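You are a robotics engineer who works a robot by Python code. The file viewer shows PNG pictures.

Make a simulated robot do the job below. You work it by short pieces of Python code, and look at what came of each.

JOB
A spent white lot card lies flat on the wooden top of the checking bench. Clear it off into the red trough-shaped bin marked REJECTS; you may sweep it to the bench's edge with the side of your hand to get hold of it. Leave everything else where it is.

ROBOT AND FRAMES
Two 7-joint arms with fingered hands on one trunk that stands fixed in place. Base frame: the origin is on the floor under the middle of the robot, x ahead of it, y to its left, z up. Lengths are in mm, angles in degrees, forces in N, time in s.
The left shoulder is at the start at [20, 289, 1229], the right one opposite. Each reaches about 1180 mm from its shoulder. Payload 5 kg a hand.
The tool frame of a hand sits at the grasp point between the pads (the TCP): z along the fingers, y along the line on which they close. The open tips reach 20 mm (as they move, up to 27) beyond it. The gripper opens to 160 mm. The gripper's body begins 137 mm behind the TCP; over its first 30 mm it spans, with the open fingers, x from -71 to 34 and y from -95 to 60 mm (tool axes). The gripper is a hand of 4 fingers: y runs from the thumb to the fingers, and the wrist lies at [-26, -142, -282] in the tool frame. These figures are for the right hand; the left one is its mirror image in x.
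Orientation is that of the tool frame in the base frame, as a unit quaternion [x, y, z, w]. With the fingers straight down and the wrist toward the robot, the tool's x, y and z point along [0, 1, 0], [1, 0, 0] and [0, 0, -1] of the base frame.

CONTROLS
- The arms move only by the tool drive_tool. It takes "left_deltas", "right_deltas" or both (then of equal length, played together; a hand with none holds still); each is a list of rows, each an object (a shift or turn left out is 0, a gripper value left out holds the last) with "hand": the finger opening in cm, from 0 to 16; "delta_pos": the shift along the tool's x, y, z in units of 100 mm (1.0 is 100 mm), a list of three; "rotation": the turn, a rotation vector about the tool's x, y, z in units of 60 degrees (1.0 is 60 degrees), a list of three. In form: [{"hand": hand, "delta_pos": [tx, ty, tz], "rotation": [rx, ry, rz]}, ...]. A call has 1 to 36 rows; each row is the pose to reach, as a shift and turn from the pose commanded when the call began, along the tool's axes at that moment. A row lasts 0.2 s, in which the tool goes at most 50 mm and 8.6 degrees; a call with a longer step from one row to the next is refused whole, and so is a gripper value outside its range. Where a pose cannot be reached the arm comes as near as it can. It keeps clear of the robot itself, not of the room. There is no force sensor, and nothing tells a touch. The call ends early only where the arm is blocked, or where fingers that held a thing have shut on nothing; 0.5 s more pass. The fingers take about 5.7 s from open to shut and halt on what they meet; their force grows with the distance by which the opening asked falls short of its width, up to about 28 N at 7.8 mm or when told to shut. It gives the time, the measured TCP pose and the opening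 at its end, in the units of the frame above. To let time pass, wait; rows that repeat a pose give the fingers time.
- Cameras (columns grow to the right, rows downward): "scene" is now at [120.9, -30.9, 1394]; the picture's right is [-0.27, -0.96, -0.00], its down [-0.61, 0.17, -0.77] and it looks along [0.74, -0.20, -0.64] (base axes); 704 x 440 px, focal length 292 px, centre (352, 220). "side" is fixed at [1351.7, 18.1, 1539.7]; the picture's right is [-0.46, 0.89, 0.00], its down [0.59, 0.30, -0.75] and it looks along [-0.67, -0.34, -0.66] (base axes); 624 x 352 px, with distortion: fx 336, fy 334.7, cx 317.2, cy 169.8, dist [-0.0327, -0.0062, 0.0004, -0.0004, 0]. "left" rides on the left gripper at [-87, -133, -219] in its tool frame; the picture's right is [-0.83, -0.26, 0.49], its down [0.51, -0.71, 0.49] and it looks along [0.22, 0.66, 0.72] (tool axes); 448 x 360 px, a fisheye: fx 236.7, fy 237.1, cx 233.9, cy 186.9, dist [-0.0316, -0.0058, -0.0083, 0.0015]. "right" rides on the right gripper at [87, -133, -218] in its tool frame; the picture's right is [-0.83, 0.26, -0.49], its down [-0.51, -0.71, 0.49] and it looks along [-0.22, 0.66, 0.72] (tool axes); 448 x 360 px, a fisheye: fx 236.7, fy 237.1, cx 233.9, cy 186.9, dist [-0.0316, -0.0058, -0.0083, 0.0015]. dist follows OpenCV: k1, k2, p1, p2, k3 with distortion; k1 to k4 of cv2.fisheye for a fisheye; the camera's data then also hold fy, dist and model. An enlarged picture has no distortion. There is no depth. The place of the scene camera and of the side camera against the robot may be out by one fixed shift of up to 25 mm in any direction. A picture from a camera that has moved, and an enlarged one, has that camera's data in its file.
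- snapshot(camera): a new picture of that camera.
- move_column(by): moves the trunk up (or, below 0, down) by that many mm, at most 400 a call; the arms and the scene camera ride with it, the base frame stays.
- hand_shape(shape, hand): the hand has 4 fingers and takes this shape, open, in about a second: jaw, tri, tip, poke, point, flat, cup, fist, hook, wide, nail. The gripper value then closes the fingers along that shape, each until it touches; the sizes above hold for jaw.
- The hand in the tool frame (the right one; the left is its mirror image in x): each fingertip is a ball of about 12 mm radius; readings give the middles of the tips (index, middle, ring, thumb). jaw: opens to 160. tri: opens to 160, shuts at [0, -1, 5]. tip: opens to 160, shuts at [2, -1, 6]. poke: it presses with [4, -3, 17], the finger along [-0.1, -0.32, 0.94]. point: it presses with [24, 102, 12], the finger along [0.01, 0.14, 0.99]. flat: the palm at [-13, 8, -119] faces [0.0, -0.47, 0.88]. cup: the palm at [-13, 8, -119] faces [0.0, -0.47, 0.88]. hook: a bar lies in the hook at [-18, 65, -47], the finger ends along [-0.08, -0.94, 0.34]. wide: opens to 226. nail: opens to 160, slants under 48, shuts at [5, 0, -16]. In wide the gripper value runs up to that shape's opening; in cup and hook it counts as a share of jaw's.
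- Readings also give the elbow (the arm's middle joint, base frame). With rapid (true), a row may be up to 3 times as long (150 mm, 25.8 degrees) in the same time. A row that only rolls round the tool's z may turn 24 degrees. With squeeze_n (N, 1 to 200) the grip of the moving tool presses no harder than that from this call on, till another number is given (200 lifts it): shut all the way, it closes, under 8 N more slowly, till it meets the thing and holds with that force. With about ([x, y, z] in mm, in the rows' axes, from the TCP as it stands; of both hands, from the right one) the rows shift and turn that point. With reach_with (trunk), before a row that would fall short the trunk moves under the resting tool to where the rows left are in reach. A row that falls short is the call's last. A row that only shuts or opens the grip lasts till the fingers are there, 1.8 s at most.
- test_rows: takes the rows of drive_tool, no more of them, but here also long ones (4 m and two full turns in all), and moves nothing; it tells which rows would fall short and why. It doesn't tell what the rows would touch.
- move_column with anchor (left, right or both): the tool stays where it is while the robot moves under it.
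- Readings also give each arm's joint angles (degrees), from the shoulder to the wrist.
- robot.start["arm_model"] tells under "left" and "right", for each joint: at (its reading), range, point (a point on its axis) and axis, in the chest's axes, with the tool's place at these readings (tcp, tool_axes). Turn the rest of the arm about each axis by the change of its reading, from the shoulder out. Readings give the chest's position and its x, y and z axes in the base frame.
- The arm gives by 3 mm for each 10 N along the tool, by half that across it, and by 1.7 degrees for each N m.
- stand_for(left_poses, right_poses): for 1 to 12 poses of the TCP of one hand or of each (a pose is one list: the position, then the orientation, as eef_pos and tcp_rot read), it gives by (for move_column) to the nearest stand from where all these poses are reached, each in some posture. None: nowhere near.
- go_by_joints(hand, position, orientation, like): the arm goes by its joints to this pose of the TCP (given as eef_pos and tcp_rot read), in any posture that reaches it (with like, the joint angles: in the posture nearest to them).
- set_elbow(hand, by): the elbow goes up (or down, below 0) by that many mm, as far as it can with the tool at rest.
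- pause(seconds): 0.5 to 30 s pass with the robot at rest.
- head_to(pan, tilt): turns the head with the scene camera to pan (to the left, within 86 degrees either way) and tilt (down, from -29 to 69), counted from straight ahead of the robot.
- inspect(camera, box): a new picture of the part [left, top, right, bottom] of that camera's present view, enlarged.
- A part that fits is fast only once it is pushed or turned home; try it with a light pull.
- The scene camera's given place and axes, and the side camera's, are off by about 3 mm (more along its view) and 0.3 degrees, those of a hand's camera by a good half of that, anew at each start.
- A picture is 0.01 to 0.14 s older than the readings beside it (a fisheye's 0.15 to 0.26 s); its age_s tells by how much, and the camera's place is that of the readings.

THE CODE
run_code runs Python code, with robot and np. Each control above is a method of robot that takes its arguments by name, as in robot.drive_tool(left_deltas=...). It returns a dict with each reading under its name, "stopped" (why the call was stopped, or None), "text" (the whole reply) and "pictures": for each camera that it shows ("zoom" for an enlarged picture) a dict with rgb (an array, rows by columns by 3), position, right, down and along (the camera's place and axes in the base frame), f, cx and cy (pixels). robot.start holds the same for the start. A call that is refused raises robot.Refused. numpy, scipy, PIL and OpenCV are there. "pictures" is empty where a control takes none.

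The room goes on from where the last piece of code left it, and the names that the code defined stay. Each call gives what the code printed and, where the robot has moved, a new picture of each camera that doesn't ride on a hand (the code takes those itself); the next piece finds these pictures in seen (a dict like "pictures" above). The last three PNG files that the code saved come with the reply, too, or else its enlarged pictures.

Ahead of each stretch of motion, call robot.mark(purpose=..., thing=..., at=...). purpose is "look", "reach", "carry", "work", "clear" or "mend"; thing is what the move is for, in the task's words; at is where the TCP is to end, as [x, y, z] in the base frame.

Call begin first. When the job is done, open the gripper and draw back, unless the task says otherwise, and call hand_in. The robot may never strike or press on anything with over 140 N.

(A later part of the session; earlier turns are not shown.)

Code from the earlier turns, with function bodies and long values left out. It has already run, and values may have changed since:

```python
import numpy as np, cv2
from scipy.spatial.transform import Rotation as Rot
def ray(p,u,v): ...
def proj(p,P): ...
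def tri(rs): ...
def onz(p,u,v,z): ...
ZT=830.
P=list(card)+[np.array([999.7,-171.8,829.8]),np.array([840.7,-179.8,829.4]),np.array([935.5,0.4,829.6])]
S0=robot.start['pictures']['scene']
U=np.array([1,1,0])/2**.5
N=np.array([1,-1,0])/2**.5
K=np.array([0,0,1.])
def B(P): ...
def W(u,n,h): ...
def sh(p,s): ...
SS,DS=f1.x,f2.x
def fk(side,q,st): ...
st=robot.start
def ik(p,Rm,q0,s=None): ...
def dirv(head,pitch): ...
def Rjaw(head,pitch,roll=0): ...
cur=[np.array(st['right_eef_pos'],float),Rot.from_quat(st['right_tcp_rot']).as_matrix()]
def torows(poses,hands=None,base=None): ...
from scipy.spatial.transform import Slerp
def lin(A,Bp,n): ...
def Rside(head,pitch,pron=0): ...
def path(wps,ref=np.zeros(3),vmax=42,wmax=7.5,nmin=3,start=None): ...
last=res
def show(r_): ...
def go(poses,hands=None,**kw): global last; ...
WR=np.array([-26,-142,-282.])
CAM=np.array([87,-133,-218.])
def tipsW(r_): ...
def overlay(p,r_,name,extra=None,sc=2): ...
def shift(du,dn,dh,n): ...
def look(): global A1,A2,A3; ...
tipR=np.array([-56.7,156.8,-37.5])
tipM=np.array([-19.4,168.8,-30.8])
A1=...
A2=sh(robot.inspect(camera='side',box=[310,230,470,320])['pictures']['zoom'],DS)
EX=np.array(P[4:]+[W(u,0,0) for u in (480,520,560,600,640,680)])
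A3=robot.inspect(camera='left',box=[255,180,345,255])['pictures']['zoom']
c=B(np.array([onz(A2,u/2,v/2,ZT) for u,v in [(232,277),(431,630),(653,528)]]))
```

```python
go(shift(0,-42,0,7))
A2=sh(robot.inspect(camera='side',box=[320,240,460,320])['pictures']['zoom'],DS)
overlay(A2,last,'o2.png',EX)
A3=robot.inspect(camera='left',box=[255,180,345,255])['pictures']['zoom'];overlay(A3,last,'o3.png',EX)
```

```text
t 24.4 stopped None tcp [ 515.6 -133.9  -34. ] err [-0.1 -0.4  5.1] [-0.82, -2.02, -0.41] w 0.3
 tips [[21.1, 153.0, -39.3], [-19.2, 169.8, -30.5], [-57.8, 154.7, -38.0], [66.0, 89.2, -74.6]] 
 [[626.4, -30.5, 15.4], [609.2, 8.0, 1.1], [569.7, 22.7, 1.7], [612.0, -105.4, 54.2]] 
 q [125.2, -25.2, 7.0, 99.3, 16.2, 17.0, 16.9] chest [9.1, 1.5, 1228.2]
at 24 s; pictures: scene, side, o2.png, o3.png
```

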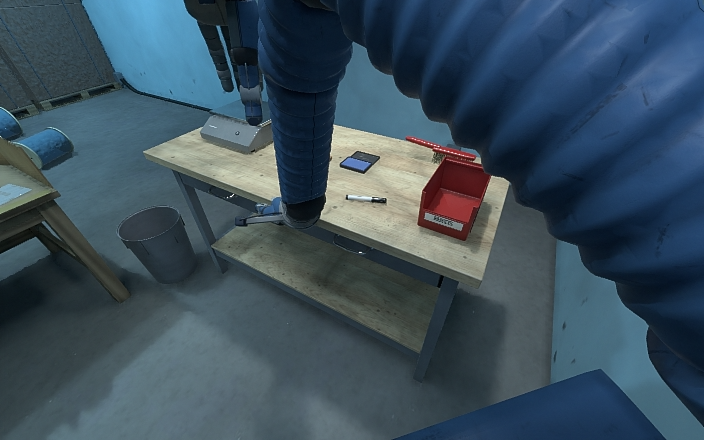

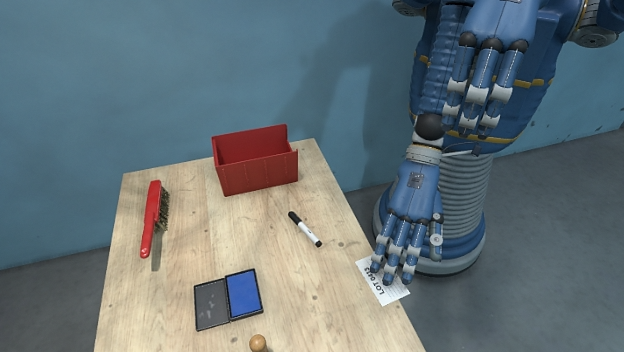

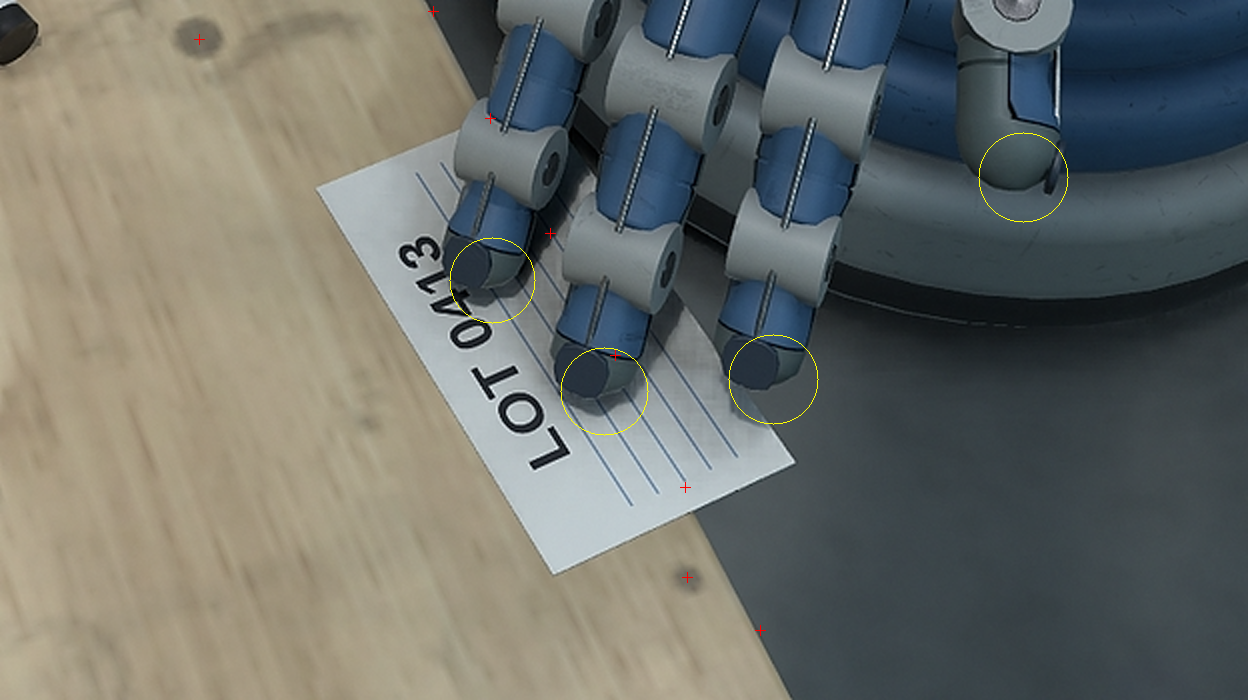

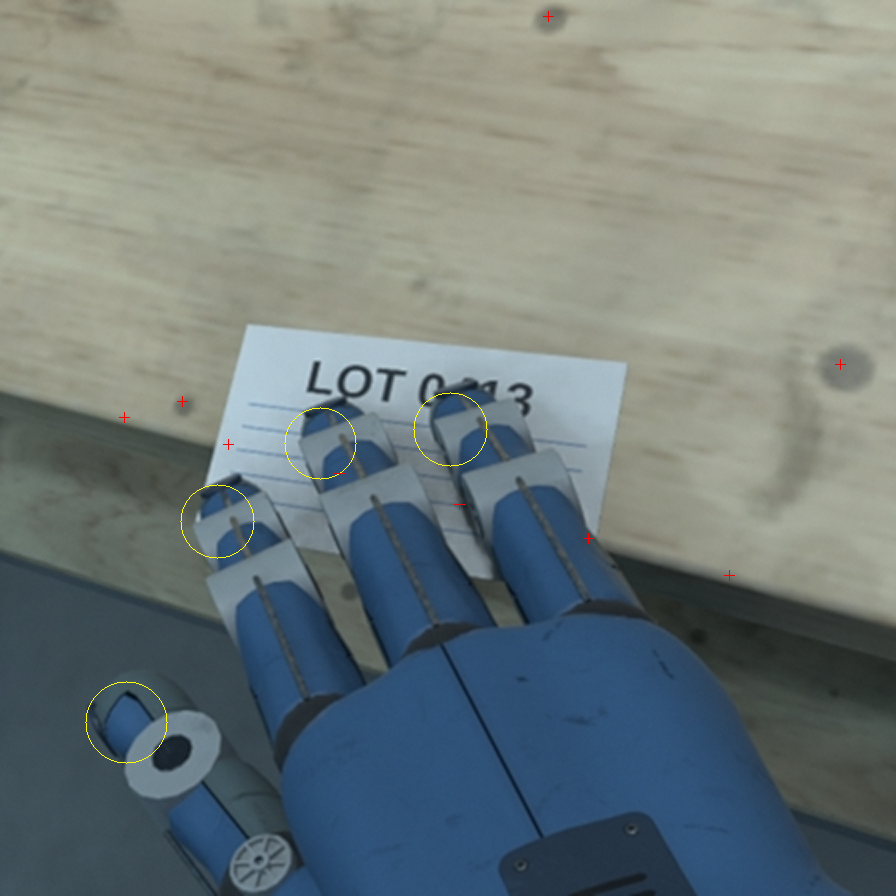

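```python
c=B(np.array([onz(A2,u/2,v/2,ZT) for u,v in [(316,188),(554,575),(796,462)]]));print(c,'4th',c[0]+c[2]-c[1],'centre',(c[0]+c[2])/2)
t0=B(cur[0]+cur[1]@tipM);print('cmd mid tip',t0)
plans={}
for hd,pi in ((-15,17),(-10,17),(-10,20)):
    Rp=Rjaw(hd,pi);Rq=Rjaw(hd+3,pi+4)
    pin=W(620,-20,-9);pre=W(598,-80,-3)
    l0=[(cur[0]+K*h+(N+U)*d,cur[1].copy()) for h,d in ((3,.5),(8,1.5),(14,2.5),(22,2.5))]
    ps=l0+path([(W(t0[0],t0[1]-8,70),lin(cur,(cur[0],Rq),10)[2][1]),(pre+Rq@tipM,Rq)],ref=tipM,start=l0[-1])
    print(hd,pi,len(ps),robot.test_rows(right_deltas=torows(ps+[(pin,Rp),(pin+K*50,Rjaw(hd,pi+5))]))['text'])
    plans[hd,pi]=ps
for p,Rm in ps: print(B(p),B(p+Rm@tipR),B(p+Rm@np.array([-70,0,-120])),B(p+Rm@WR),p+Rm@CAM)
```

```text
[[526.4  57.6   0. ]
 [651.2  43.3   0. ]
 [642.6 -31.5   0. ]] 4th [517.8 -17.2   0. ] centre [584.5  13.    0. ]
cmd mid tip [610.2   7.7 -10.1]
-15 17 16 every row is in reach
right fingertips at the last pose, as now bent (base frame): [[907.0, 8.0, 1029.0], [910.0, -34.0, 1041.0], [889.0, -68.0, 1031.0], [863.0, 66.0, 983.0]]
-10 17 16 every row is in reach
right fingertips at the last pose, as now bent (base frame): [[906.0, 10.0, 1029.0], [912.0, -31.0, 1041.0], [894.0, -67.0, 1031.0], [857.0, 64.0, 983.0]]
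-10 20 15 every row is in reach
right fingertips at the last pose, as now bent (base frame): [[914.0, 9.0, 1028.0], [921.0, -33.0, 1039.0], [902.0, -68.0, 1029.0], [863.0, 63.0, 985.0]]
[ 516.5 -133.6  -36.1] [574.5  24.5  -7. ] [449.1 -74.9  70.2] [ 364.9 -192.7  235.7] [ 598.    55.8 1021.9]
[ 517.5 -132.6  -31.1] [575.5  25.5  -2. ] [450.1 -73.9  75.2] [ 365.9 -191.7  240.7] [ 599.4   55.8 1026.9]
[ 518.5 -131.6  -25.1] [576.5  26.5   4. ] [451.1 -72.9  81.2] [ 366.9 -190.7  246.7] [ 600.8   55.8 1032.9]
[ 518.5 -131.6  -17.1] [576.5  26.5  12. ] [451.1 -72.9  89.2] [ 366.9 -190.7  254.7] [ 600.8   55.8 1040.9]
[ 519.7 -132.1  -16.5] [576.1  25.1  19.6] [449.5 -77.6  90.3] [ 362.3 -201.7  249.5] [ 592.3   59.9 1035.3]
[ 522.7 -132.5  -15.4] [575.2  22.3  34.4] [447.  -86.5  91.7] [ 354.4 -222.7  237.4] [ 577.    68.  1022.8]
[ 528.3 -131.4  -14.5] [574.1  17.9  55.1] [444.7 -98.3  91.4] [ 345.4 -250.7  215. ] [ 558.5   79.8 1000.5]
[ 535.3 -128.4  -15.1] [573.2  13.1  73. ] [ 444.1 -108.2   87.7] [ 340.  -274.4  187.2] [545.5  90.8 973.8]
[ 543.6 -123.7  -15.5] [572.4   7.9  89.6] [ 445.3 -116.    82.3] [ 338.3 -293.4  156. ] [538.1 101.1 944.7]
[ 553.  -117.3  -15. ] [571.8   2.5 105.3] [ 448.1 -121.6   76.1] [ 340.2 -307.4  122.8] [536.5 110.4 914.6]
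[ 563.3 -109.6  -13.5] [571.5  -3.1 120. ] [ 452.7 -125.1   69.2] [ 345.9 -316.3   88.2] [540.7 118.7 884. ]
[ 574.4 -100.6  -10.9] [571.3  -9.1 133.4] [ 458.8 -126.5   61.7] [ 355.  -320.1   52.8] [550.4 125.8 853.3]
[586.  -90.6  -7.4] [571.3 -15.3 145.3] [ 466.4 -125.8   53.9] [ 367.6 -318.8   17.2] [565.5 131.8 823.2]
[594.  -83.6  -4.6] [571.4 -19.6 152.3] [ 472.2 -124.3   48.5] [ 377.8 -315.1   -6.4] [578.3 135.2 803.7]
[598. -80.  -3.] [571.5 -21.8 155.5] [ 475.3 -123.3   45.8] [ 383.3 -312.5  -18. ] [585.5 136.7 794.2]
at 24 s; pictures: scene, side
```

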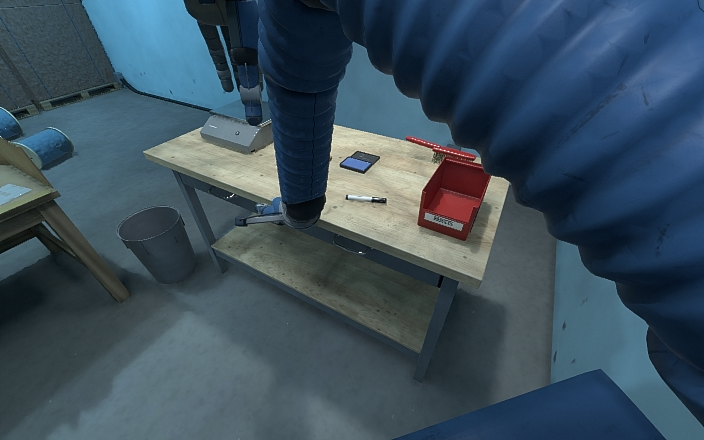

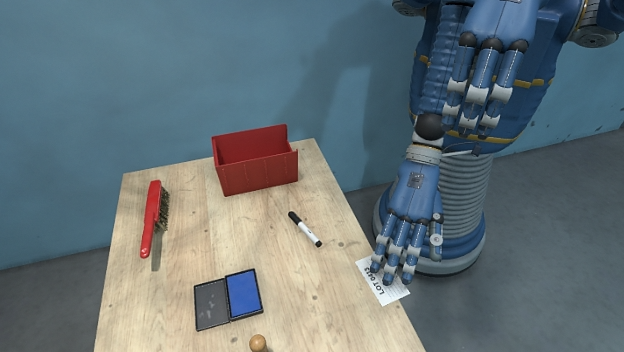

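```python
Rq=Rjaw(-9,21);pre=W(598,-80,-3)
l0=[(cur[0]+K*h,cur[1].copy()) for h in (3,8,14,22)]
ps=l0+path([(W(t0[0],t0[1]-8,70),lin(cur,(cur[0],Rq),10)[2][1]),(pre+Rq@tipM,Rq)],ref=tipM,start=l0[-1])
robot.mark(purpose='reach',thing='white lot card',at=W(620,-20,-9).round().tolist())
go(ps)
if not last['stopped']:
    last=robot.hand_shape(shape='jaw',hand='right');show(last)
A2=sh(robot.inspect(camera='side',box=[320,240,460,320])['pictures']['zoom'],DS)
overlay(A2,last,'o2.png',EX)
A4=robot.snapshot(camera='right')['pictures']['right']
D=U*7+N*.5-K*10.5
overlay(A4,last,'o3.png',EX+D)
cc=proj(A4,W(590,-15,-10))[0]
A5=robot.inspect(camera='right',box=[int(cc[0]-65),int(cc[1]-65),int(cc[0]+65),int(cc[1]+65)])['pictures']['zoom']
overlay(A5,last,'o1.png',np.vstack([EX[3:]+D]))
```

```text
t 28.7 stopped None tcp [596.9 -82.8  -2.6] err [-2.8  1.2  0.4] [-0.24, -0.07, 0.18] w 0.3
 tips [[21.1, 153.0, -39.3], [-19.4, 168.7, -31.7], [-57.0, 155.5, -38.1], [66.0, 89.2, -74.6]] 
 [[624.9, -81.2, 154.3], [599.8, -47.1, 166.4], [563.1, -33.5, 156.5], [628.1, -152.6, 107.1]] 
 q [87.0, -20.6, 18.3, 74.9, 20.3, 103.5, -23.5] chest [10.3, 2.2, 1228.2]
t 29.6 stopped None tcp [595.8 -83.   -0.9] err [-3.7  0.6  2.1] [-0.44, 0.26, -0.08] w 155.4
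 tips [[11.0, 94.6, 4.4], [-20.3, 99.0, 6.6], [-48.8, 102.1, -2.5], [12.7, -83.8, 6.2]] 
 [[627.8, -58.8, 85.6], [604.6, -37.5, 89.2], [577.2, -26.8, 95.6], [591.2, -109.9, -81.4]] 
 q [87.3, -20.5, 18.4, 75.3, 20.4, 103.5, -23.5] chest [10.5, 2.1, 1228.2]
at 30 s; pictures: scene, side, o2.png, o3.png, o1.png
```

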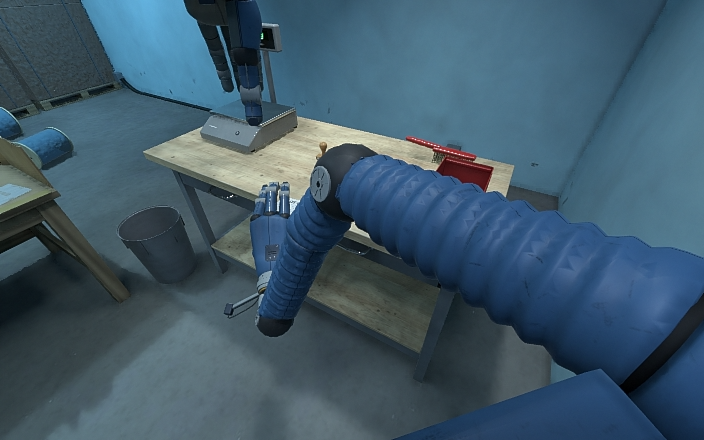

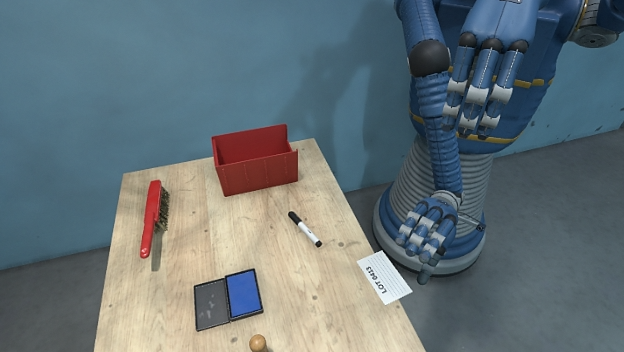

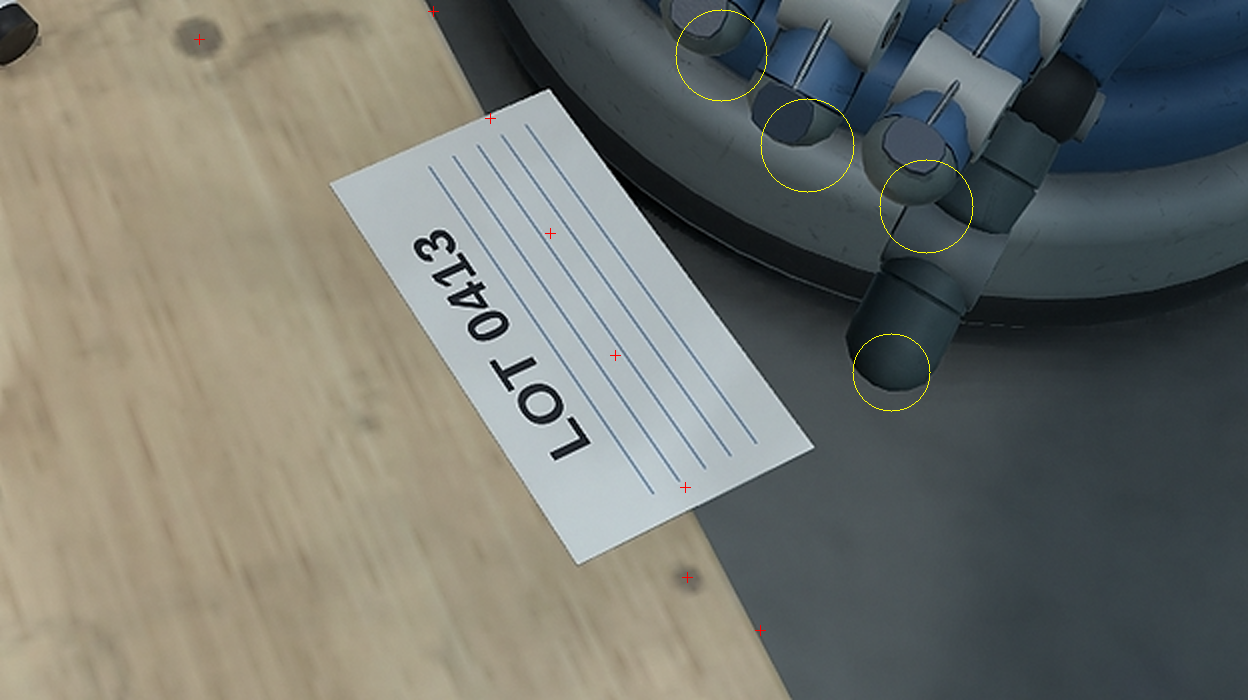

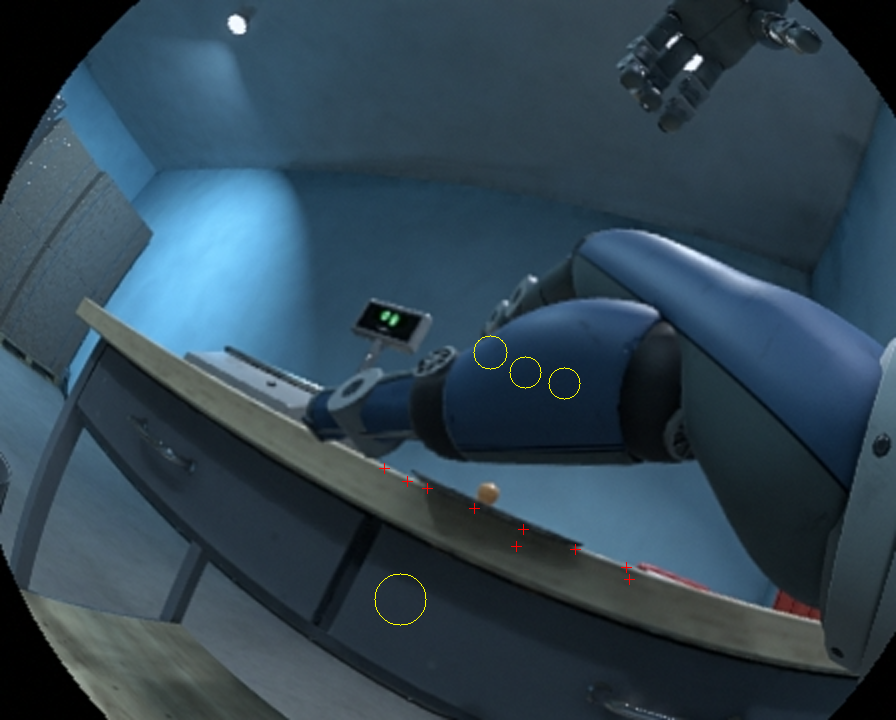

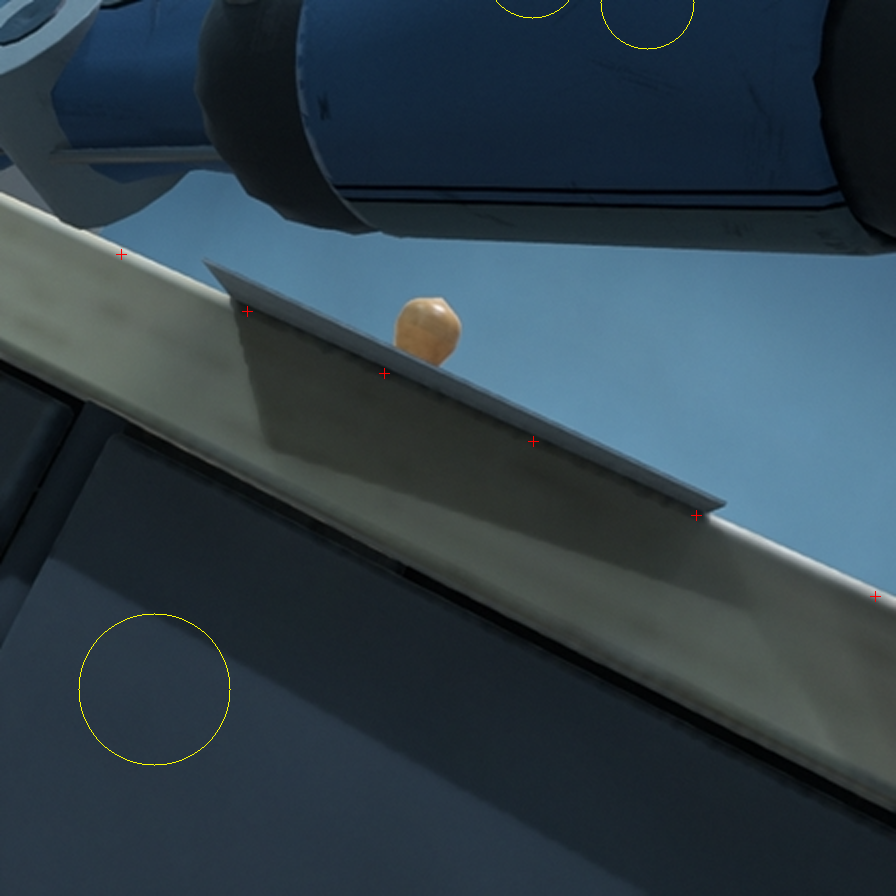

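```python
cv_=np.array([onz(A2,u/2,v/2,ZT) for u,v in [(329,184),(578,565),(814,447),(549,89)]]);print(B(cv_),B(cv_.mean(0)))
A5=robot.inspect(camera='right',box=[int(cc[0]-65),int(cc[1]-55),int(cc[0]+65),int(cc[1]+85)])['pictures']['zoom']
D=U*7+N*.5-K*8.5
overlay(A5,last,'o1.png',np.vstack([EX[3:]+D,cv_[2:]+D]))
A3=robot.inspect(camera='left',box=[245,205,335,280])['pictures']['zoom'];overlay(A3,last,'o3.png',np.vstack([EX,cv_]))
```

```text
[[526.3  53.5   0. ]
 [650.6  36.2   0. ]
 [640.3 -38.2  -0. ]
 [516.  -21.   -0. ]] [583.3   7.6   0. ]
at 30 s; pictures: o1.png, o3.png
```

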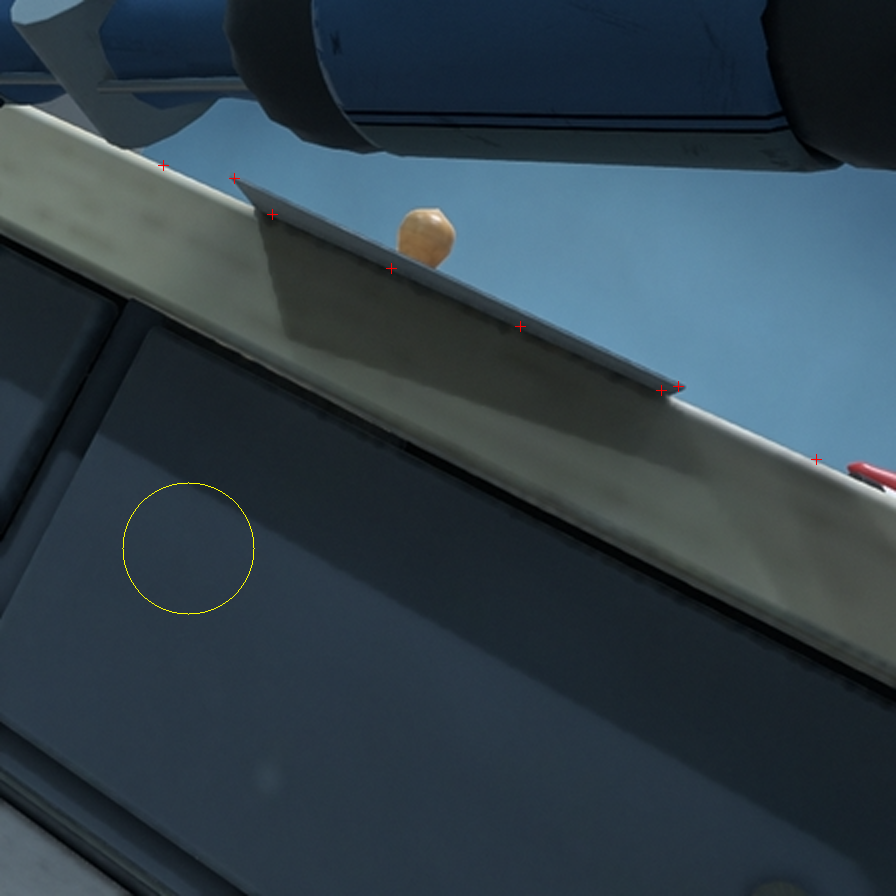

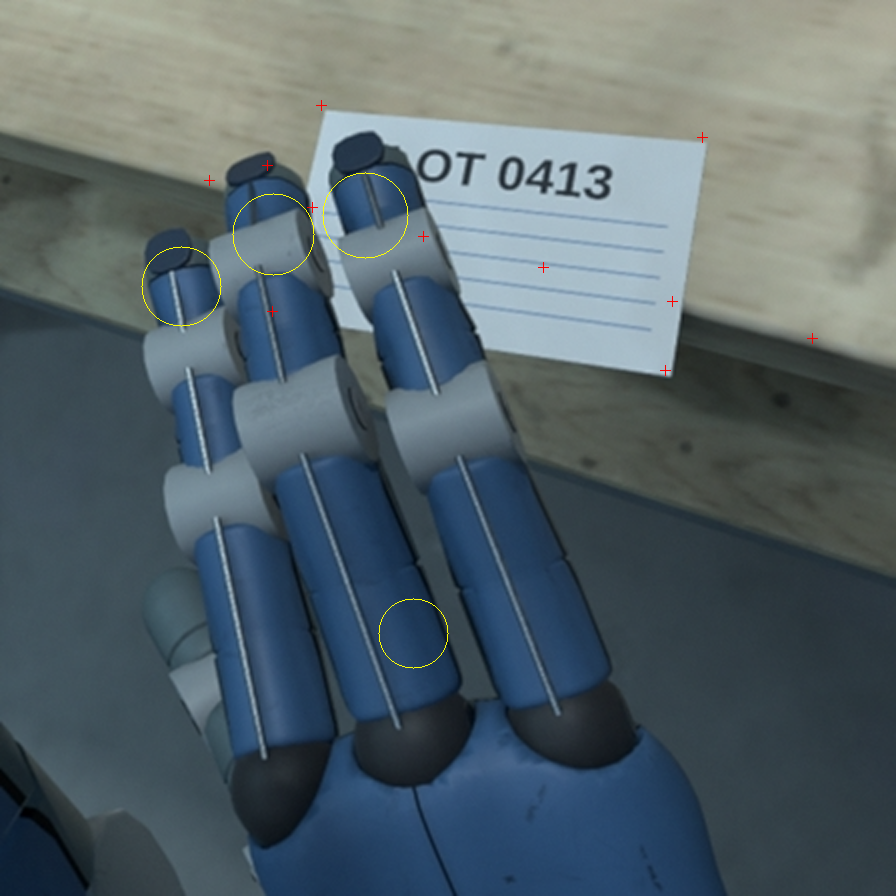

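```python
Rp=Rjaw(-12,17);pin=W(616,-20,-7)
n=17;ts=np.linspace(0,1,n+1)[1:];ts=ts*ts*(3-2*ts)
sl=Slerp([0,1],Rot.from_matrix([cur[1],Rp]))
ps=[(cur[0]+(pin-cur[0])*t,sl(t).as_matrix()) for t in ts]
print(robot.test_rows(right_deltas=torows(ps))['text'])
go(ps,hands=[3.0]*n)
def look():
    global A1,A2,A3
    A2=sh(robot.inspect(camera='side',box=[320,240,460,320])['pictures']['zoom'],DS);overlay(sh(A2,D),last,'o2.png',cv_+D)
    A1=robot.inspect(camera='right',box=[170,170,340,320])['pictures']['zoom'];overlay(A1,last,'o1.png',cv_+D)
    A3=robot.inspect(camera='left',box=[245,205,335,280])['pictures']['zoom'];overlay(sh(A3,D),last,'o3.png',cv_+D)
look()
```

```text
every row is in reach
right fingertips at the last pose, as now bent (base frame): [[912.0, -6.0, 914.0], [908.0, -37.0, 918.0], [896.0, -64.0, 923.0], [863.0, 5.0, 743.0]]
t 33.4 stopped None tcp [614.1 -22.7  -4.6] err [-3.2  0.6  2.4] [-0.35, 0.03, 0.33] w 31.4
 tips [[9.3, 27.0, 6.1], [-19.1, 26.9, 6.2], [-48.2, 28.4, -0.2], [0.1, -29.1, 4.3]] 
 [[629.5, -16.4, 19.4], [605.9, -0.7, 19.4], [578.4, 10.5, 22.9], [611.7, -26.3, -33.7]] 
 q [79.8, -14.1, 24.1, 61.9, 8.7, 100.6, -30.8] chest [10.6, 1.8, 1228.2]
at 33 s; pictures: scene, side, o2.png, o1.png, o3.png
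```

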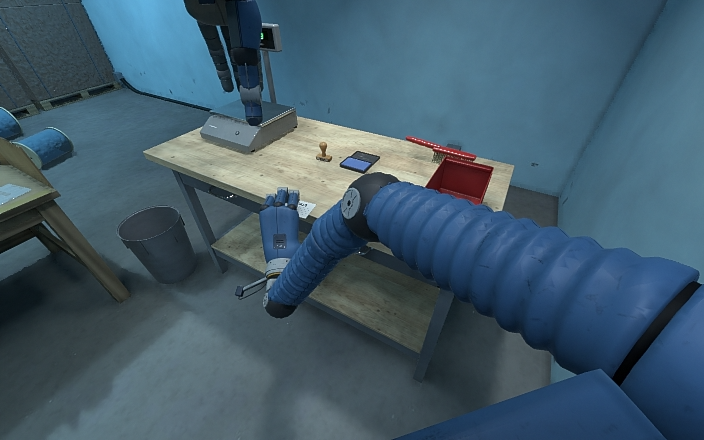

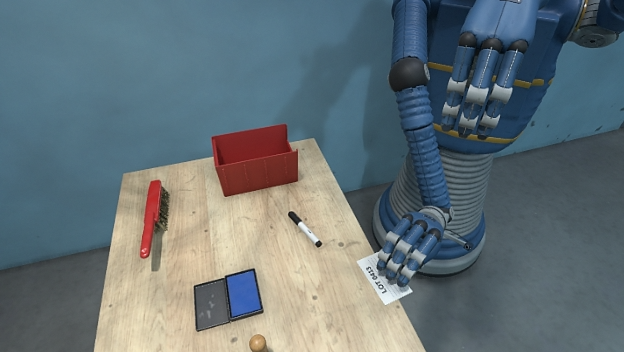

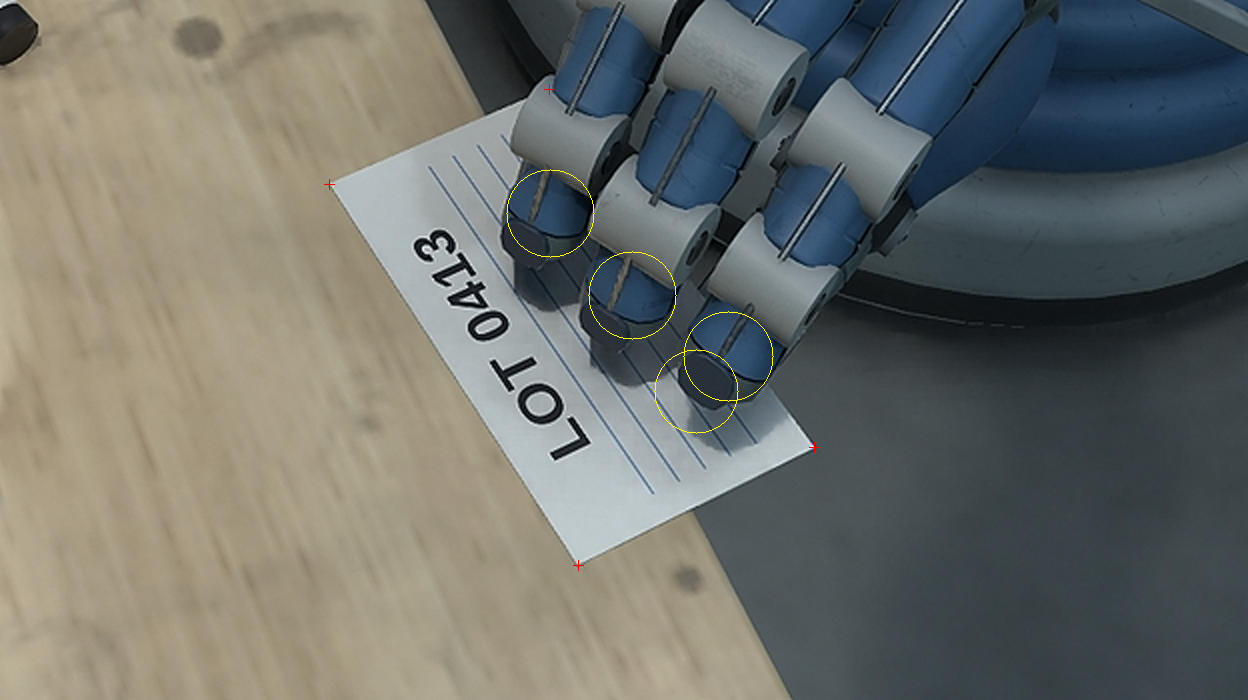

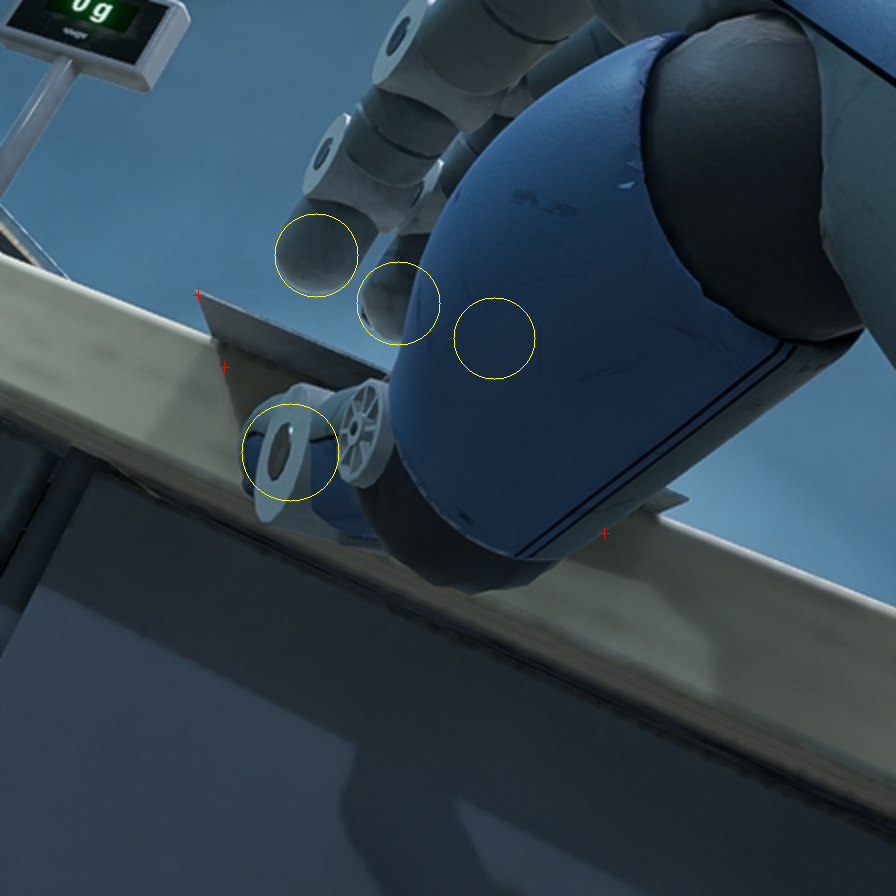

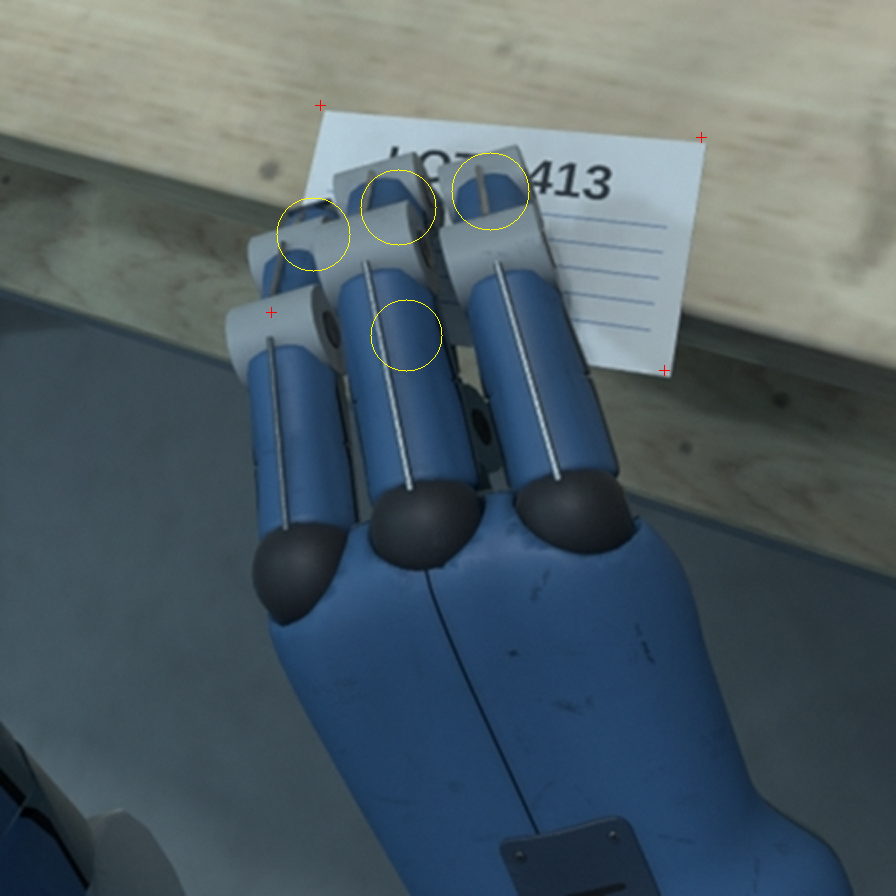

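```python
ps=shift(0,3.5,0,2);ps+=[ps[-1]]*2
go(ps,hands=[2.4,1.8,0,0],squeeze_n=12)
look()
```

```text
t 35.4 stopped None tcp [615.  -18.6  -5.7] err [-2.2  0.8  1.3] [-0.6, -0.06, 0.25] w 2.0
 tips [[10.7, 9.9, 4.7], [-19.3, 10.4, 5.9], [-47.7, 7.1, 1.2], [-0.7, -12.8, 3.6]] 
 [[628.1, -18.4, 2.3], [603.7, -0.9, 2.7], [577.0, 10.2, 1.2], [614.2, -18.4, -19.0]] 
 q [79.8, -14.0, 23.9, 61.6, 8.6, 100.4, -30.8] chest [10.5, 1.8, 1228.2]
at 35 s; pictures: scene, side, o2.png, o1.png, o3.png
```

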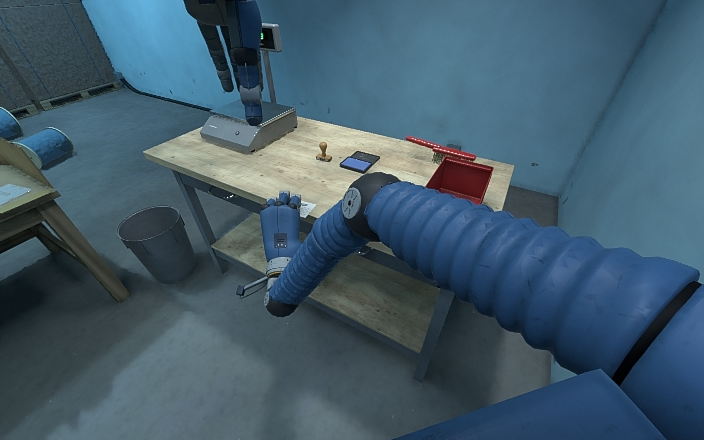

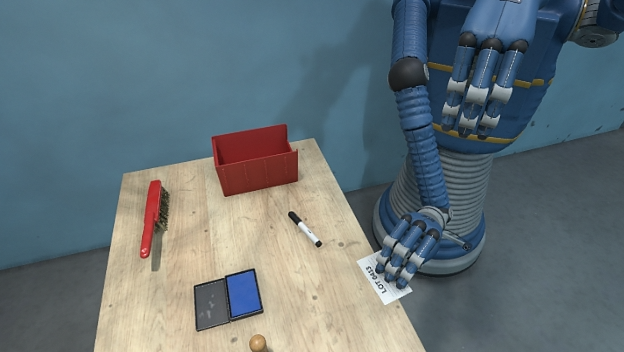

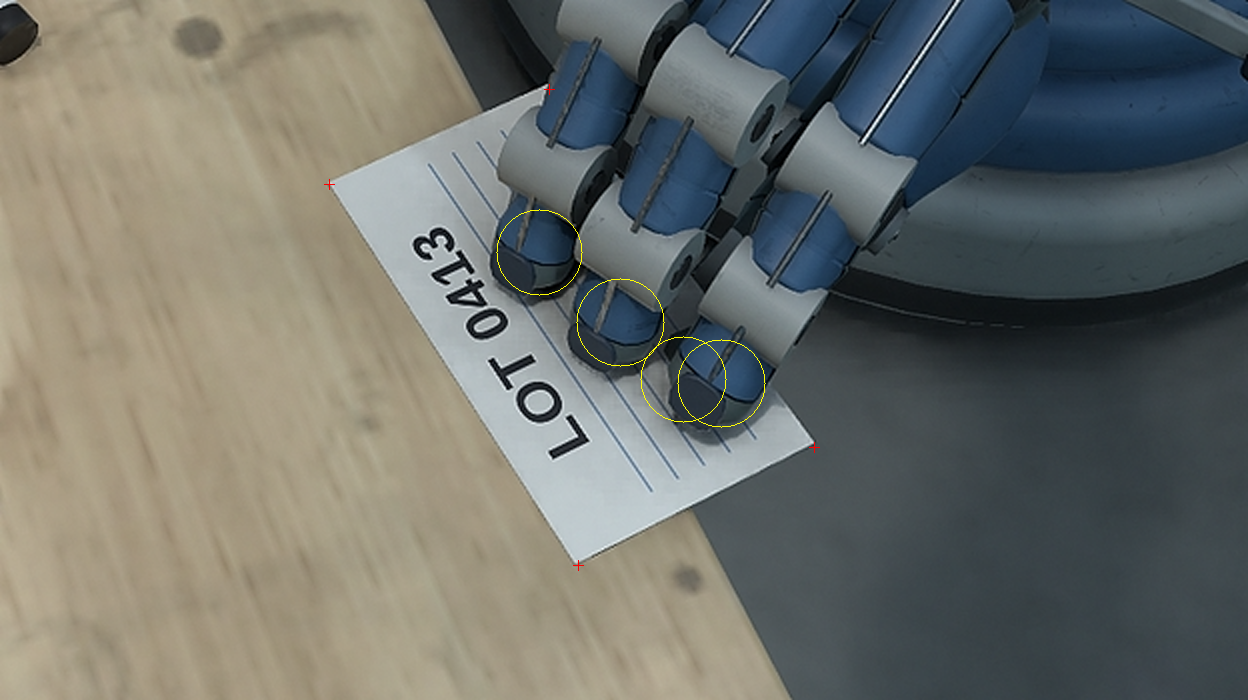

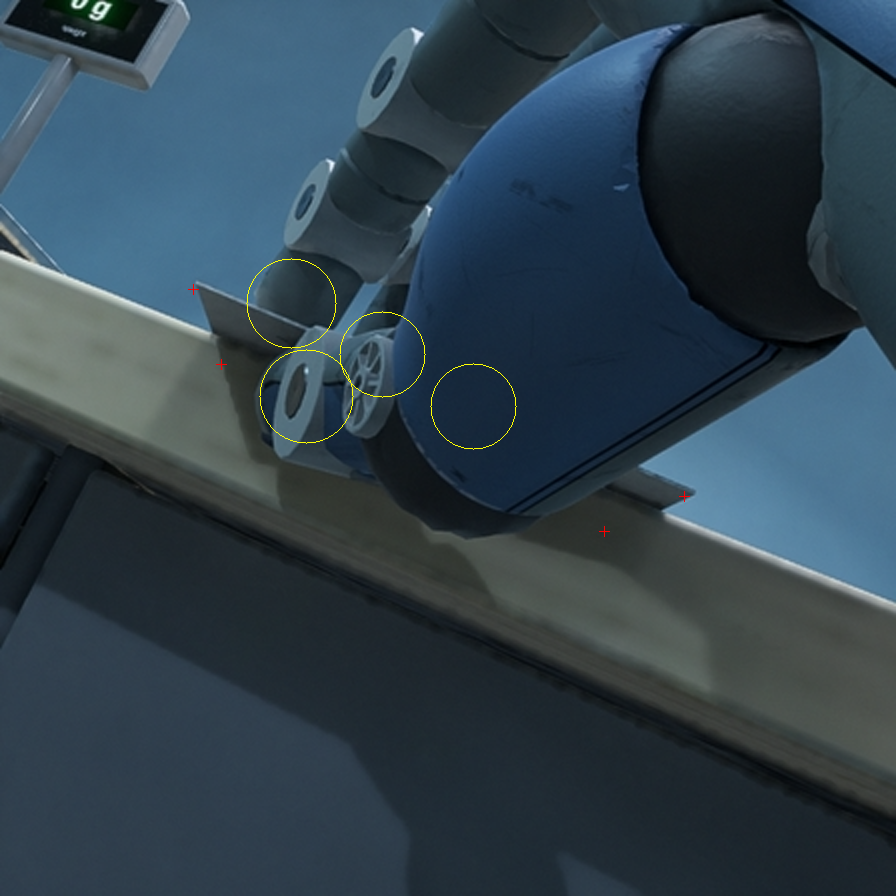

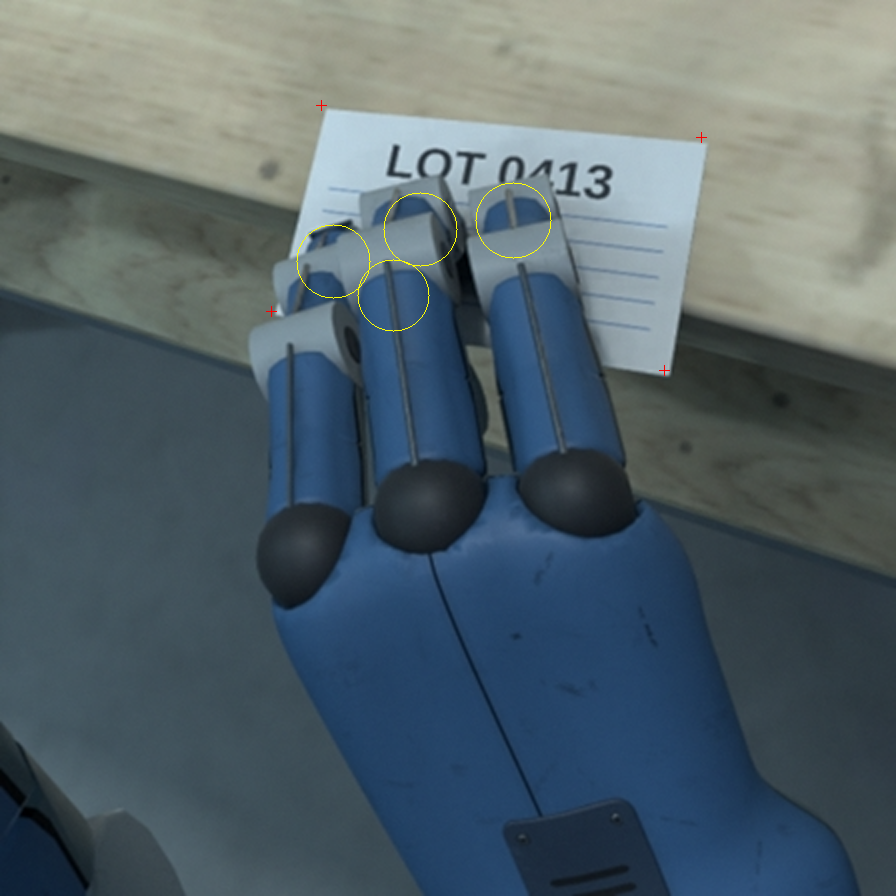

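```python
print('wall',B(onz(sh(S0,SS),557,196,0)),B(onz(sh(S0,SS),551,380,0)))
Rb=Rjaw(45,70)@Rot.from_euler('y',22,degrees=True).as_matrix()
mid=lin(cur,(cur[0],Rb),20)
lift=[(cur[0]+K*h+N*dn,cur[1].copy()) for h,dn in ((3,-.5),(10,-1),(20,-1),(32,-1),(43,2),(50,8))]
ps=path([(W(470,70,160),mid[6][1]),(W(290,160,225),mid[14][1]),(W(162,192,215),Rb)],start=lift[-1],vmax=36,wmax=6.5)
q=last['right_joint angles']
for p,Rm in ps[::2]+ps[-1:]:
    q,e=ik(p,Rm,q);print(B(p),B(p+Rm@WR),B(fk('right',q,st)[2][3]),q)
t=robot.test_rows(right_deltas=torows(lift+ps+[(W(162,192,78),Rb)]))['text'];print(len(ps),t)
if t.startswith('every'):
    robot.mark(purpose='carry',thing='white lot card',at=W(162,192,78).round().tolist())
    go(lift);look()
```

```text
wall [-444.4 2025.9 -830. ] [-453.5  376.1 -830. ]
[608.7  -4.4  50.8] [ 411.3 -247.6    3.2] [ 188.9 -195.5  356.3] [ 88.5 -11.2  25.9  72.7   9.6 100.8 -30.4]
[570.7  16.5  88.1] [ 344.9 -205.1   70.5] [ 156.1 -149.6  441.9] [ 99.6  -4.1  24.6  89.9   5.7  96.9 -26.1]
[521.5  43.  128.2] [ 266.8 -144.5  148.3] [  96.6 -113.1  531.6] [111.4   4.3  19.8 103.9  -2.7  87.3 -20.6]
[468.1  71.  161. ] [192.  -72.9 219.8] [ 19.2 -91.6 603.8] [122.3  12.8  12.5 111.2 -16.4  73.3 -13.2]
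[412.9 100.6 189.4] [125.8   6.6 284.6] [-68.6 -79.8 649.8] [131.7  21.6   5.2 111.5 -36.2  56.7  -1.6]
[355.9 130.5 213.3] [ 68.6  90.8 341. ] [-157.1  -69.2  661.9] [138.5  31.4   1.2 105.5 -66.   41.1  19.9]
[294.3 158.3 224.9] [ 19.  177.3 380.4] [-174.2  -70.6  665.4] [ 140.3   32.5   -6.1   94.5 -100.2   45.2   54. ]
[228.8 178.7 223.7] [-23.1 255.8 399.7] [-155.7  -60.5  649.3] [ 136.3   31.   -13.2   81.1 -116.5   62.1   72.2]
[173.1 190.1 217.2] [-52.4 311.5 403.8] [-148.8  -41.6  617.5] [ 130.8   32.1  -15.7   69.2 -124.6   75.8   80.2]
[162. 192. 215.] [-57.5 321.7 403. ] [-147.8  -37.2  609.3] [ 129.5   32.5  -15.9   66.7 -125.8   78.5   81.3]
18 every row is in reach
right fingertips at the last pose, as now bent (base frame): [[706.0, -466.0, 914.0], [728.0, -482.0, 902.0], [748.0, -503.0, 896.0], [699.0, -488.0, 903.0]]
t 37.1 stopped None tcp [614.1  -9.9  45.4] err [-2.3 -0.4  2.4] [-0.21, 0.03, -0.28] w 1.9
 tips [[11.2, 10.6, 5.1], [-19.1, 8.1, 5.7], [-48.1, 5.6, 0.0], [-0.5, -12.0, 3.8]] 
 [[627.8, -9.2, 54.0], [602.2, 7.0, 51.6], [574.5, 17.5, 50.9], [613.7, -9.5, 32.8]] 
 q [86.4, -12.6, 25.7, 68.9, 10.2, 101.5, -31.3] chest [10.7, 1.7, 1228.2]
at 37 s; pictures: scene, side, o2.png, o1.png, o3.png
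```

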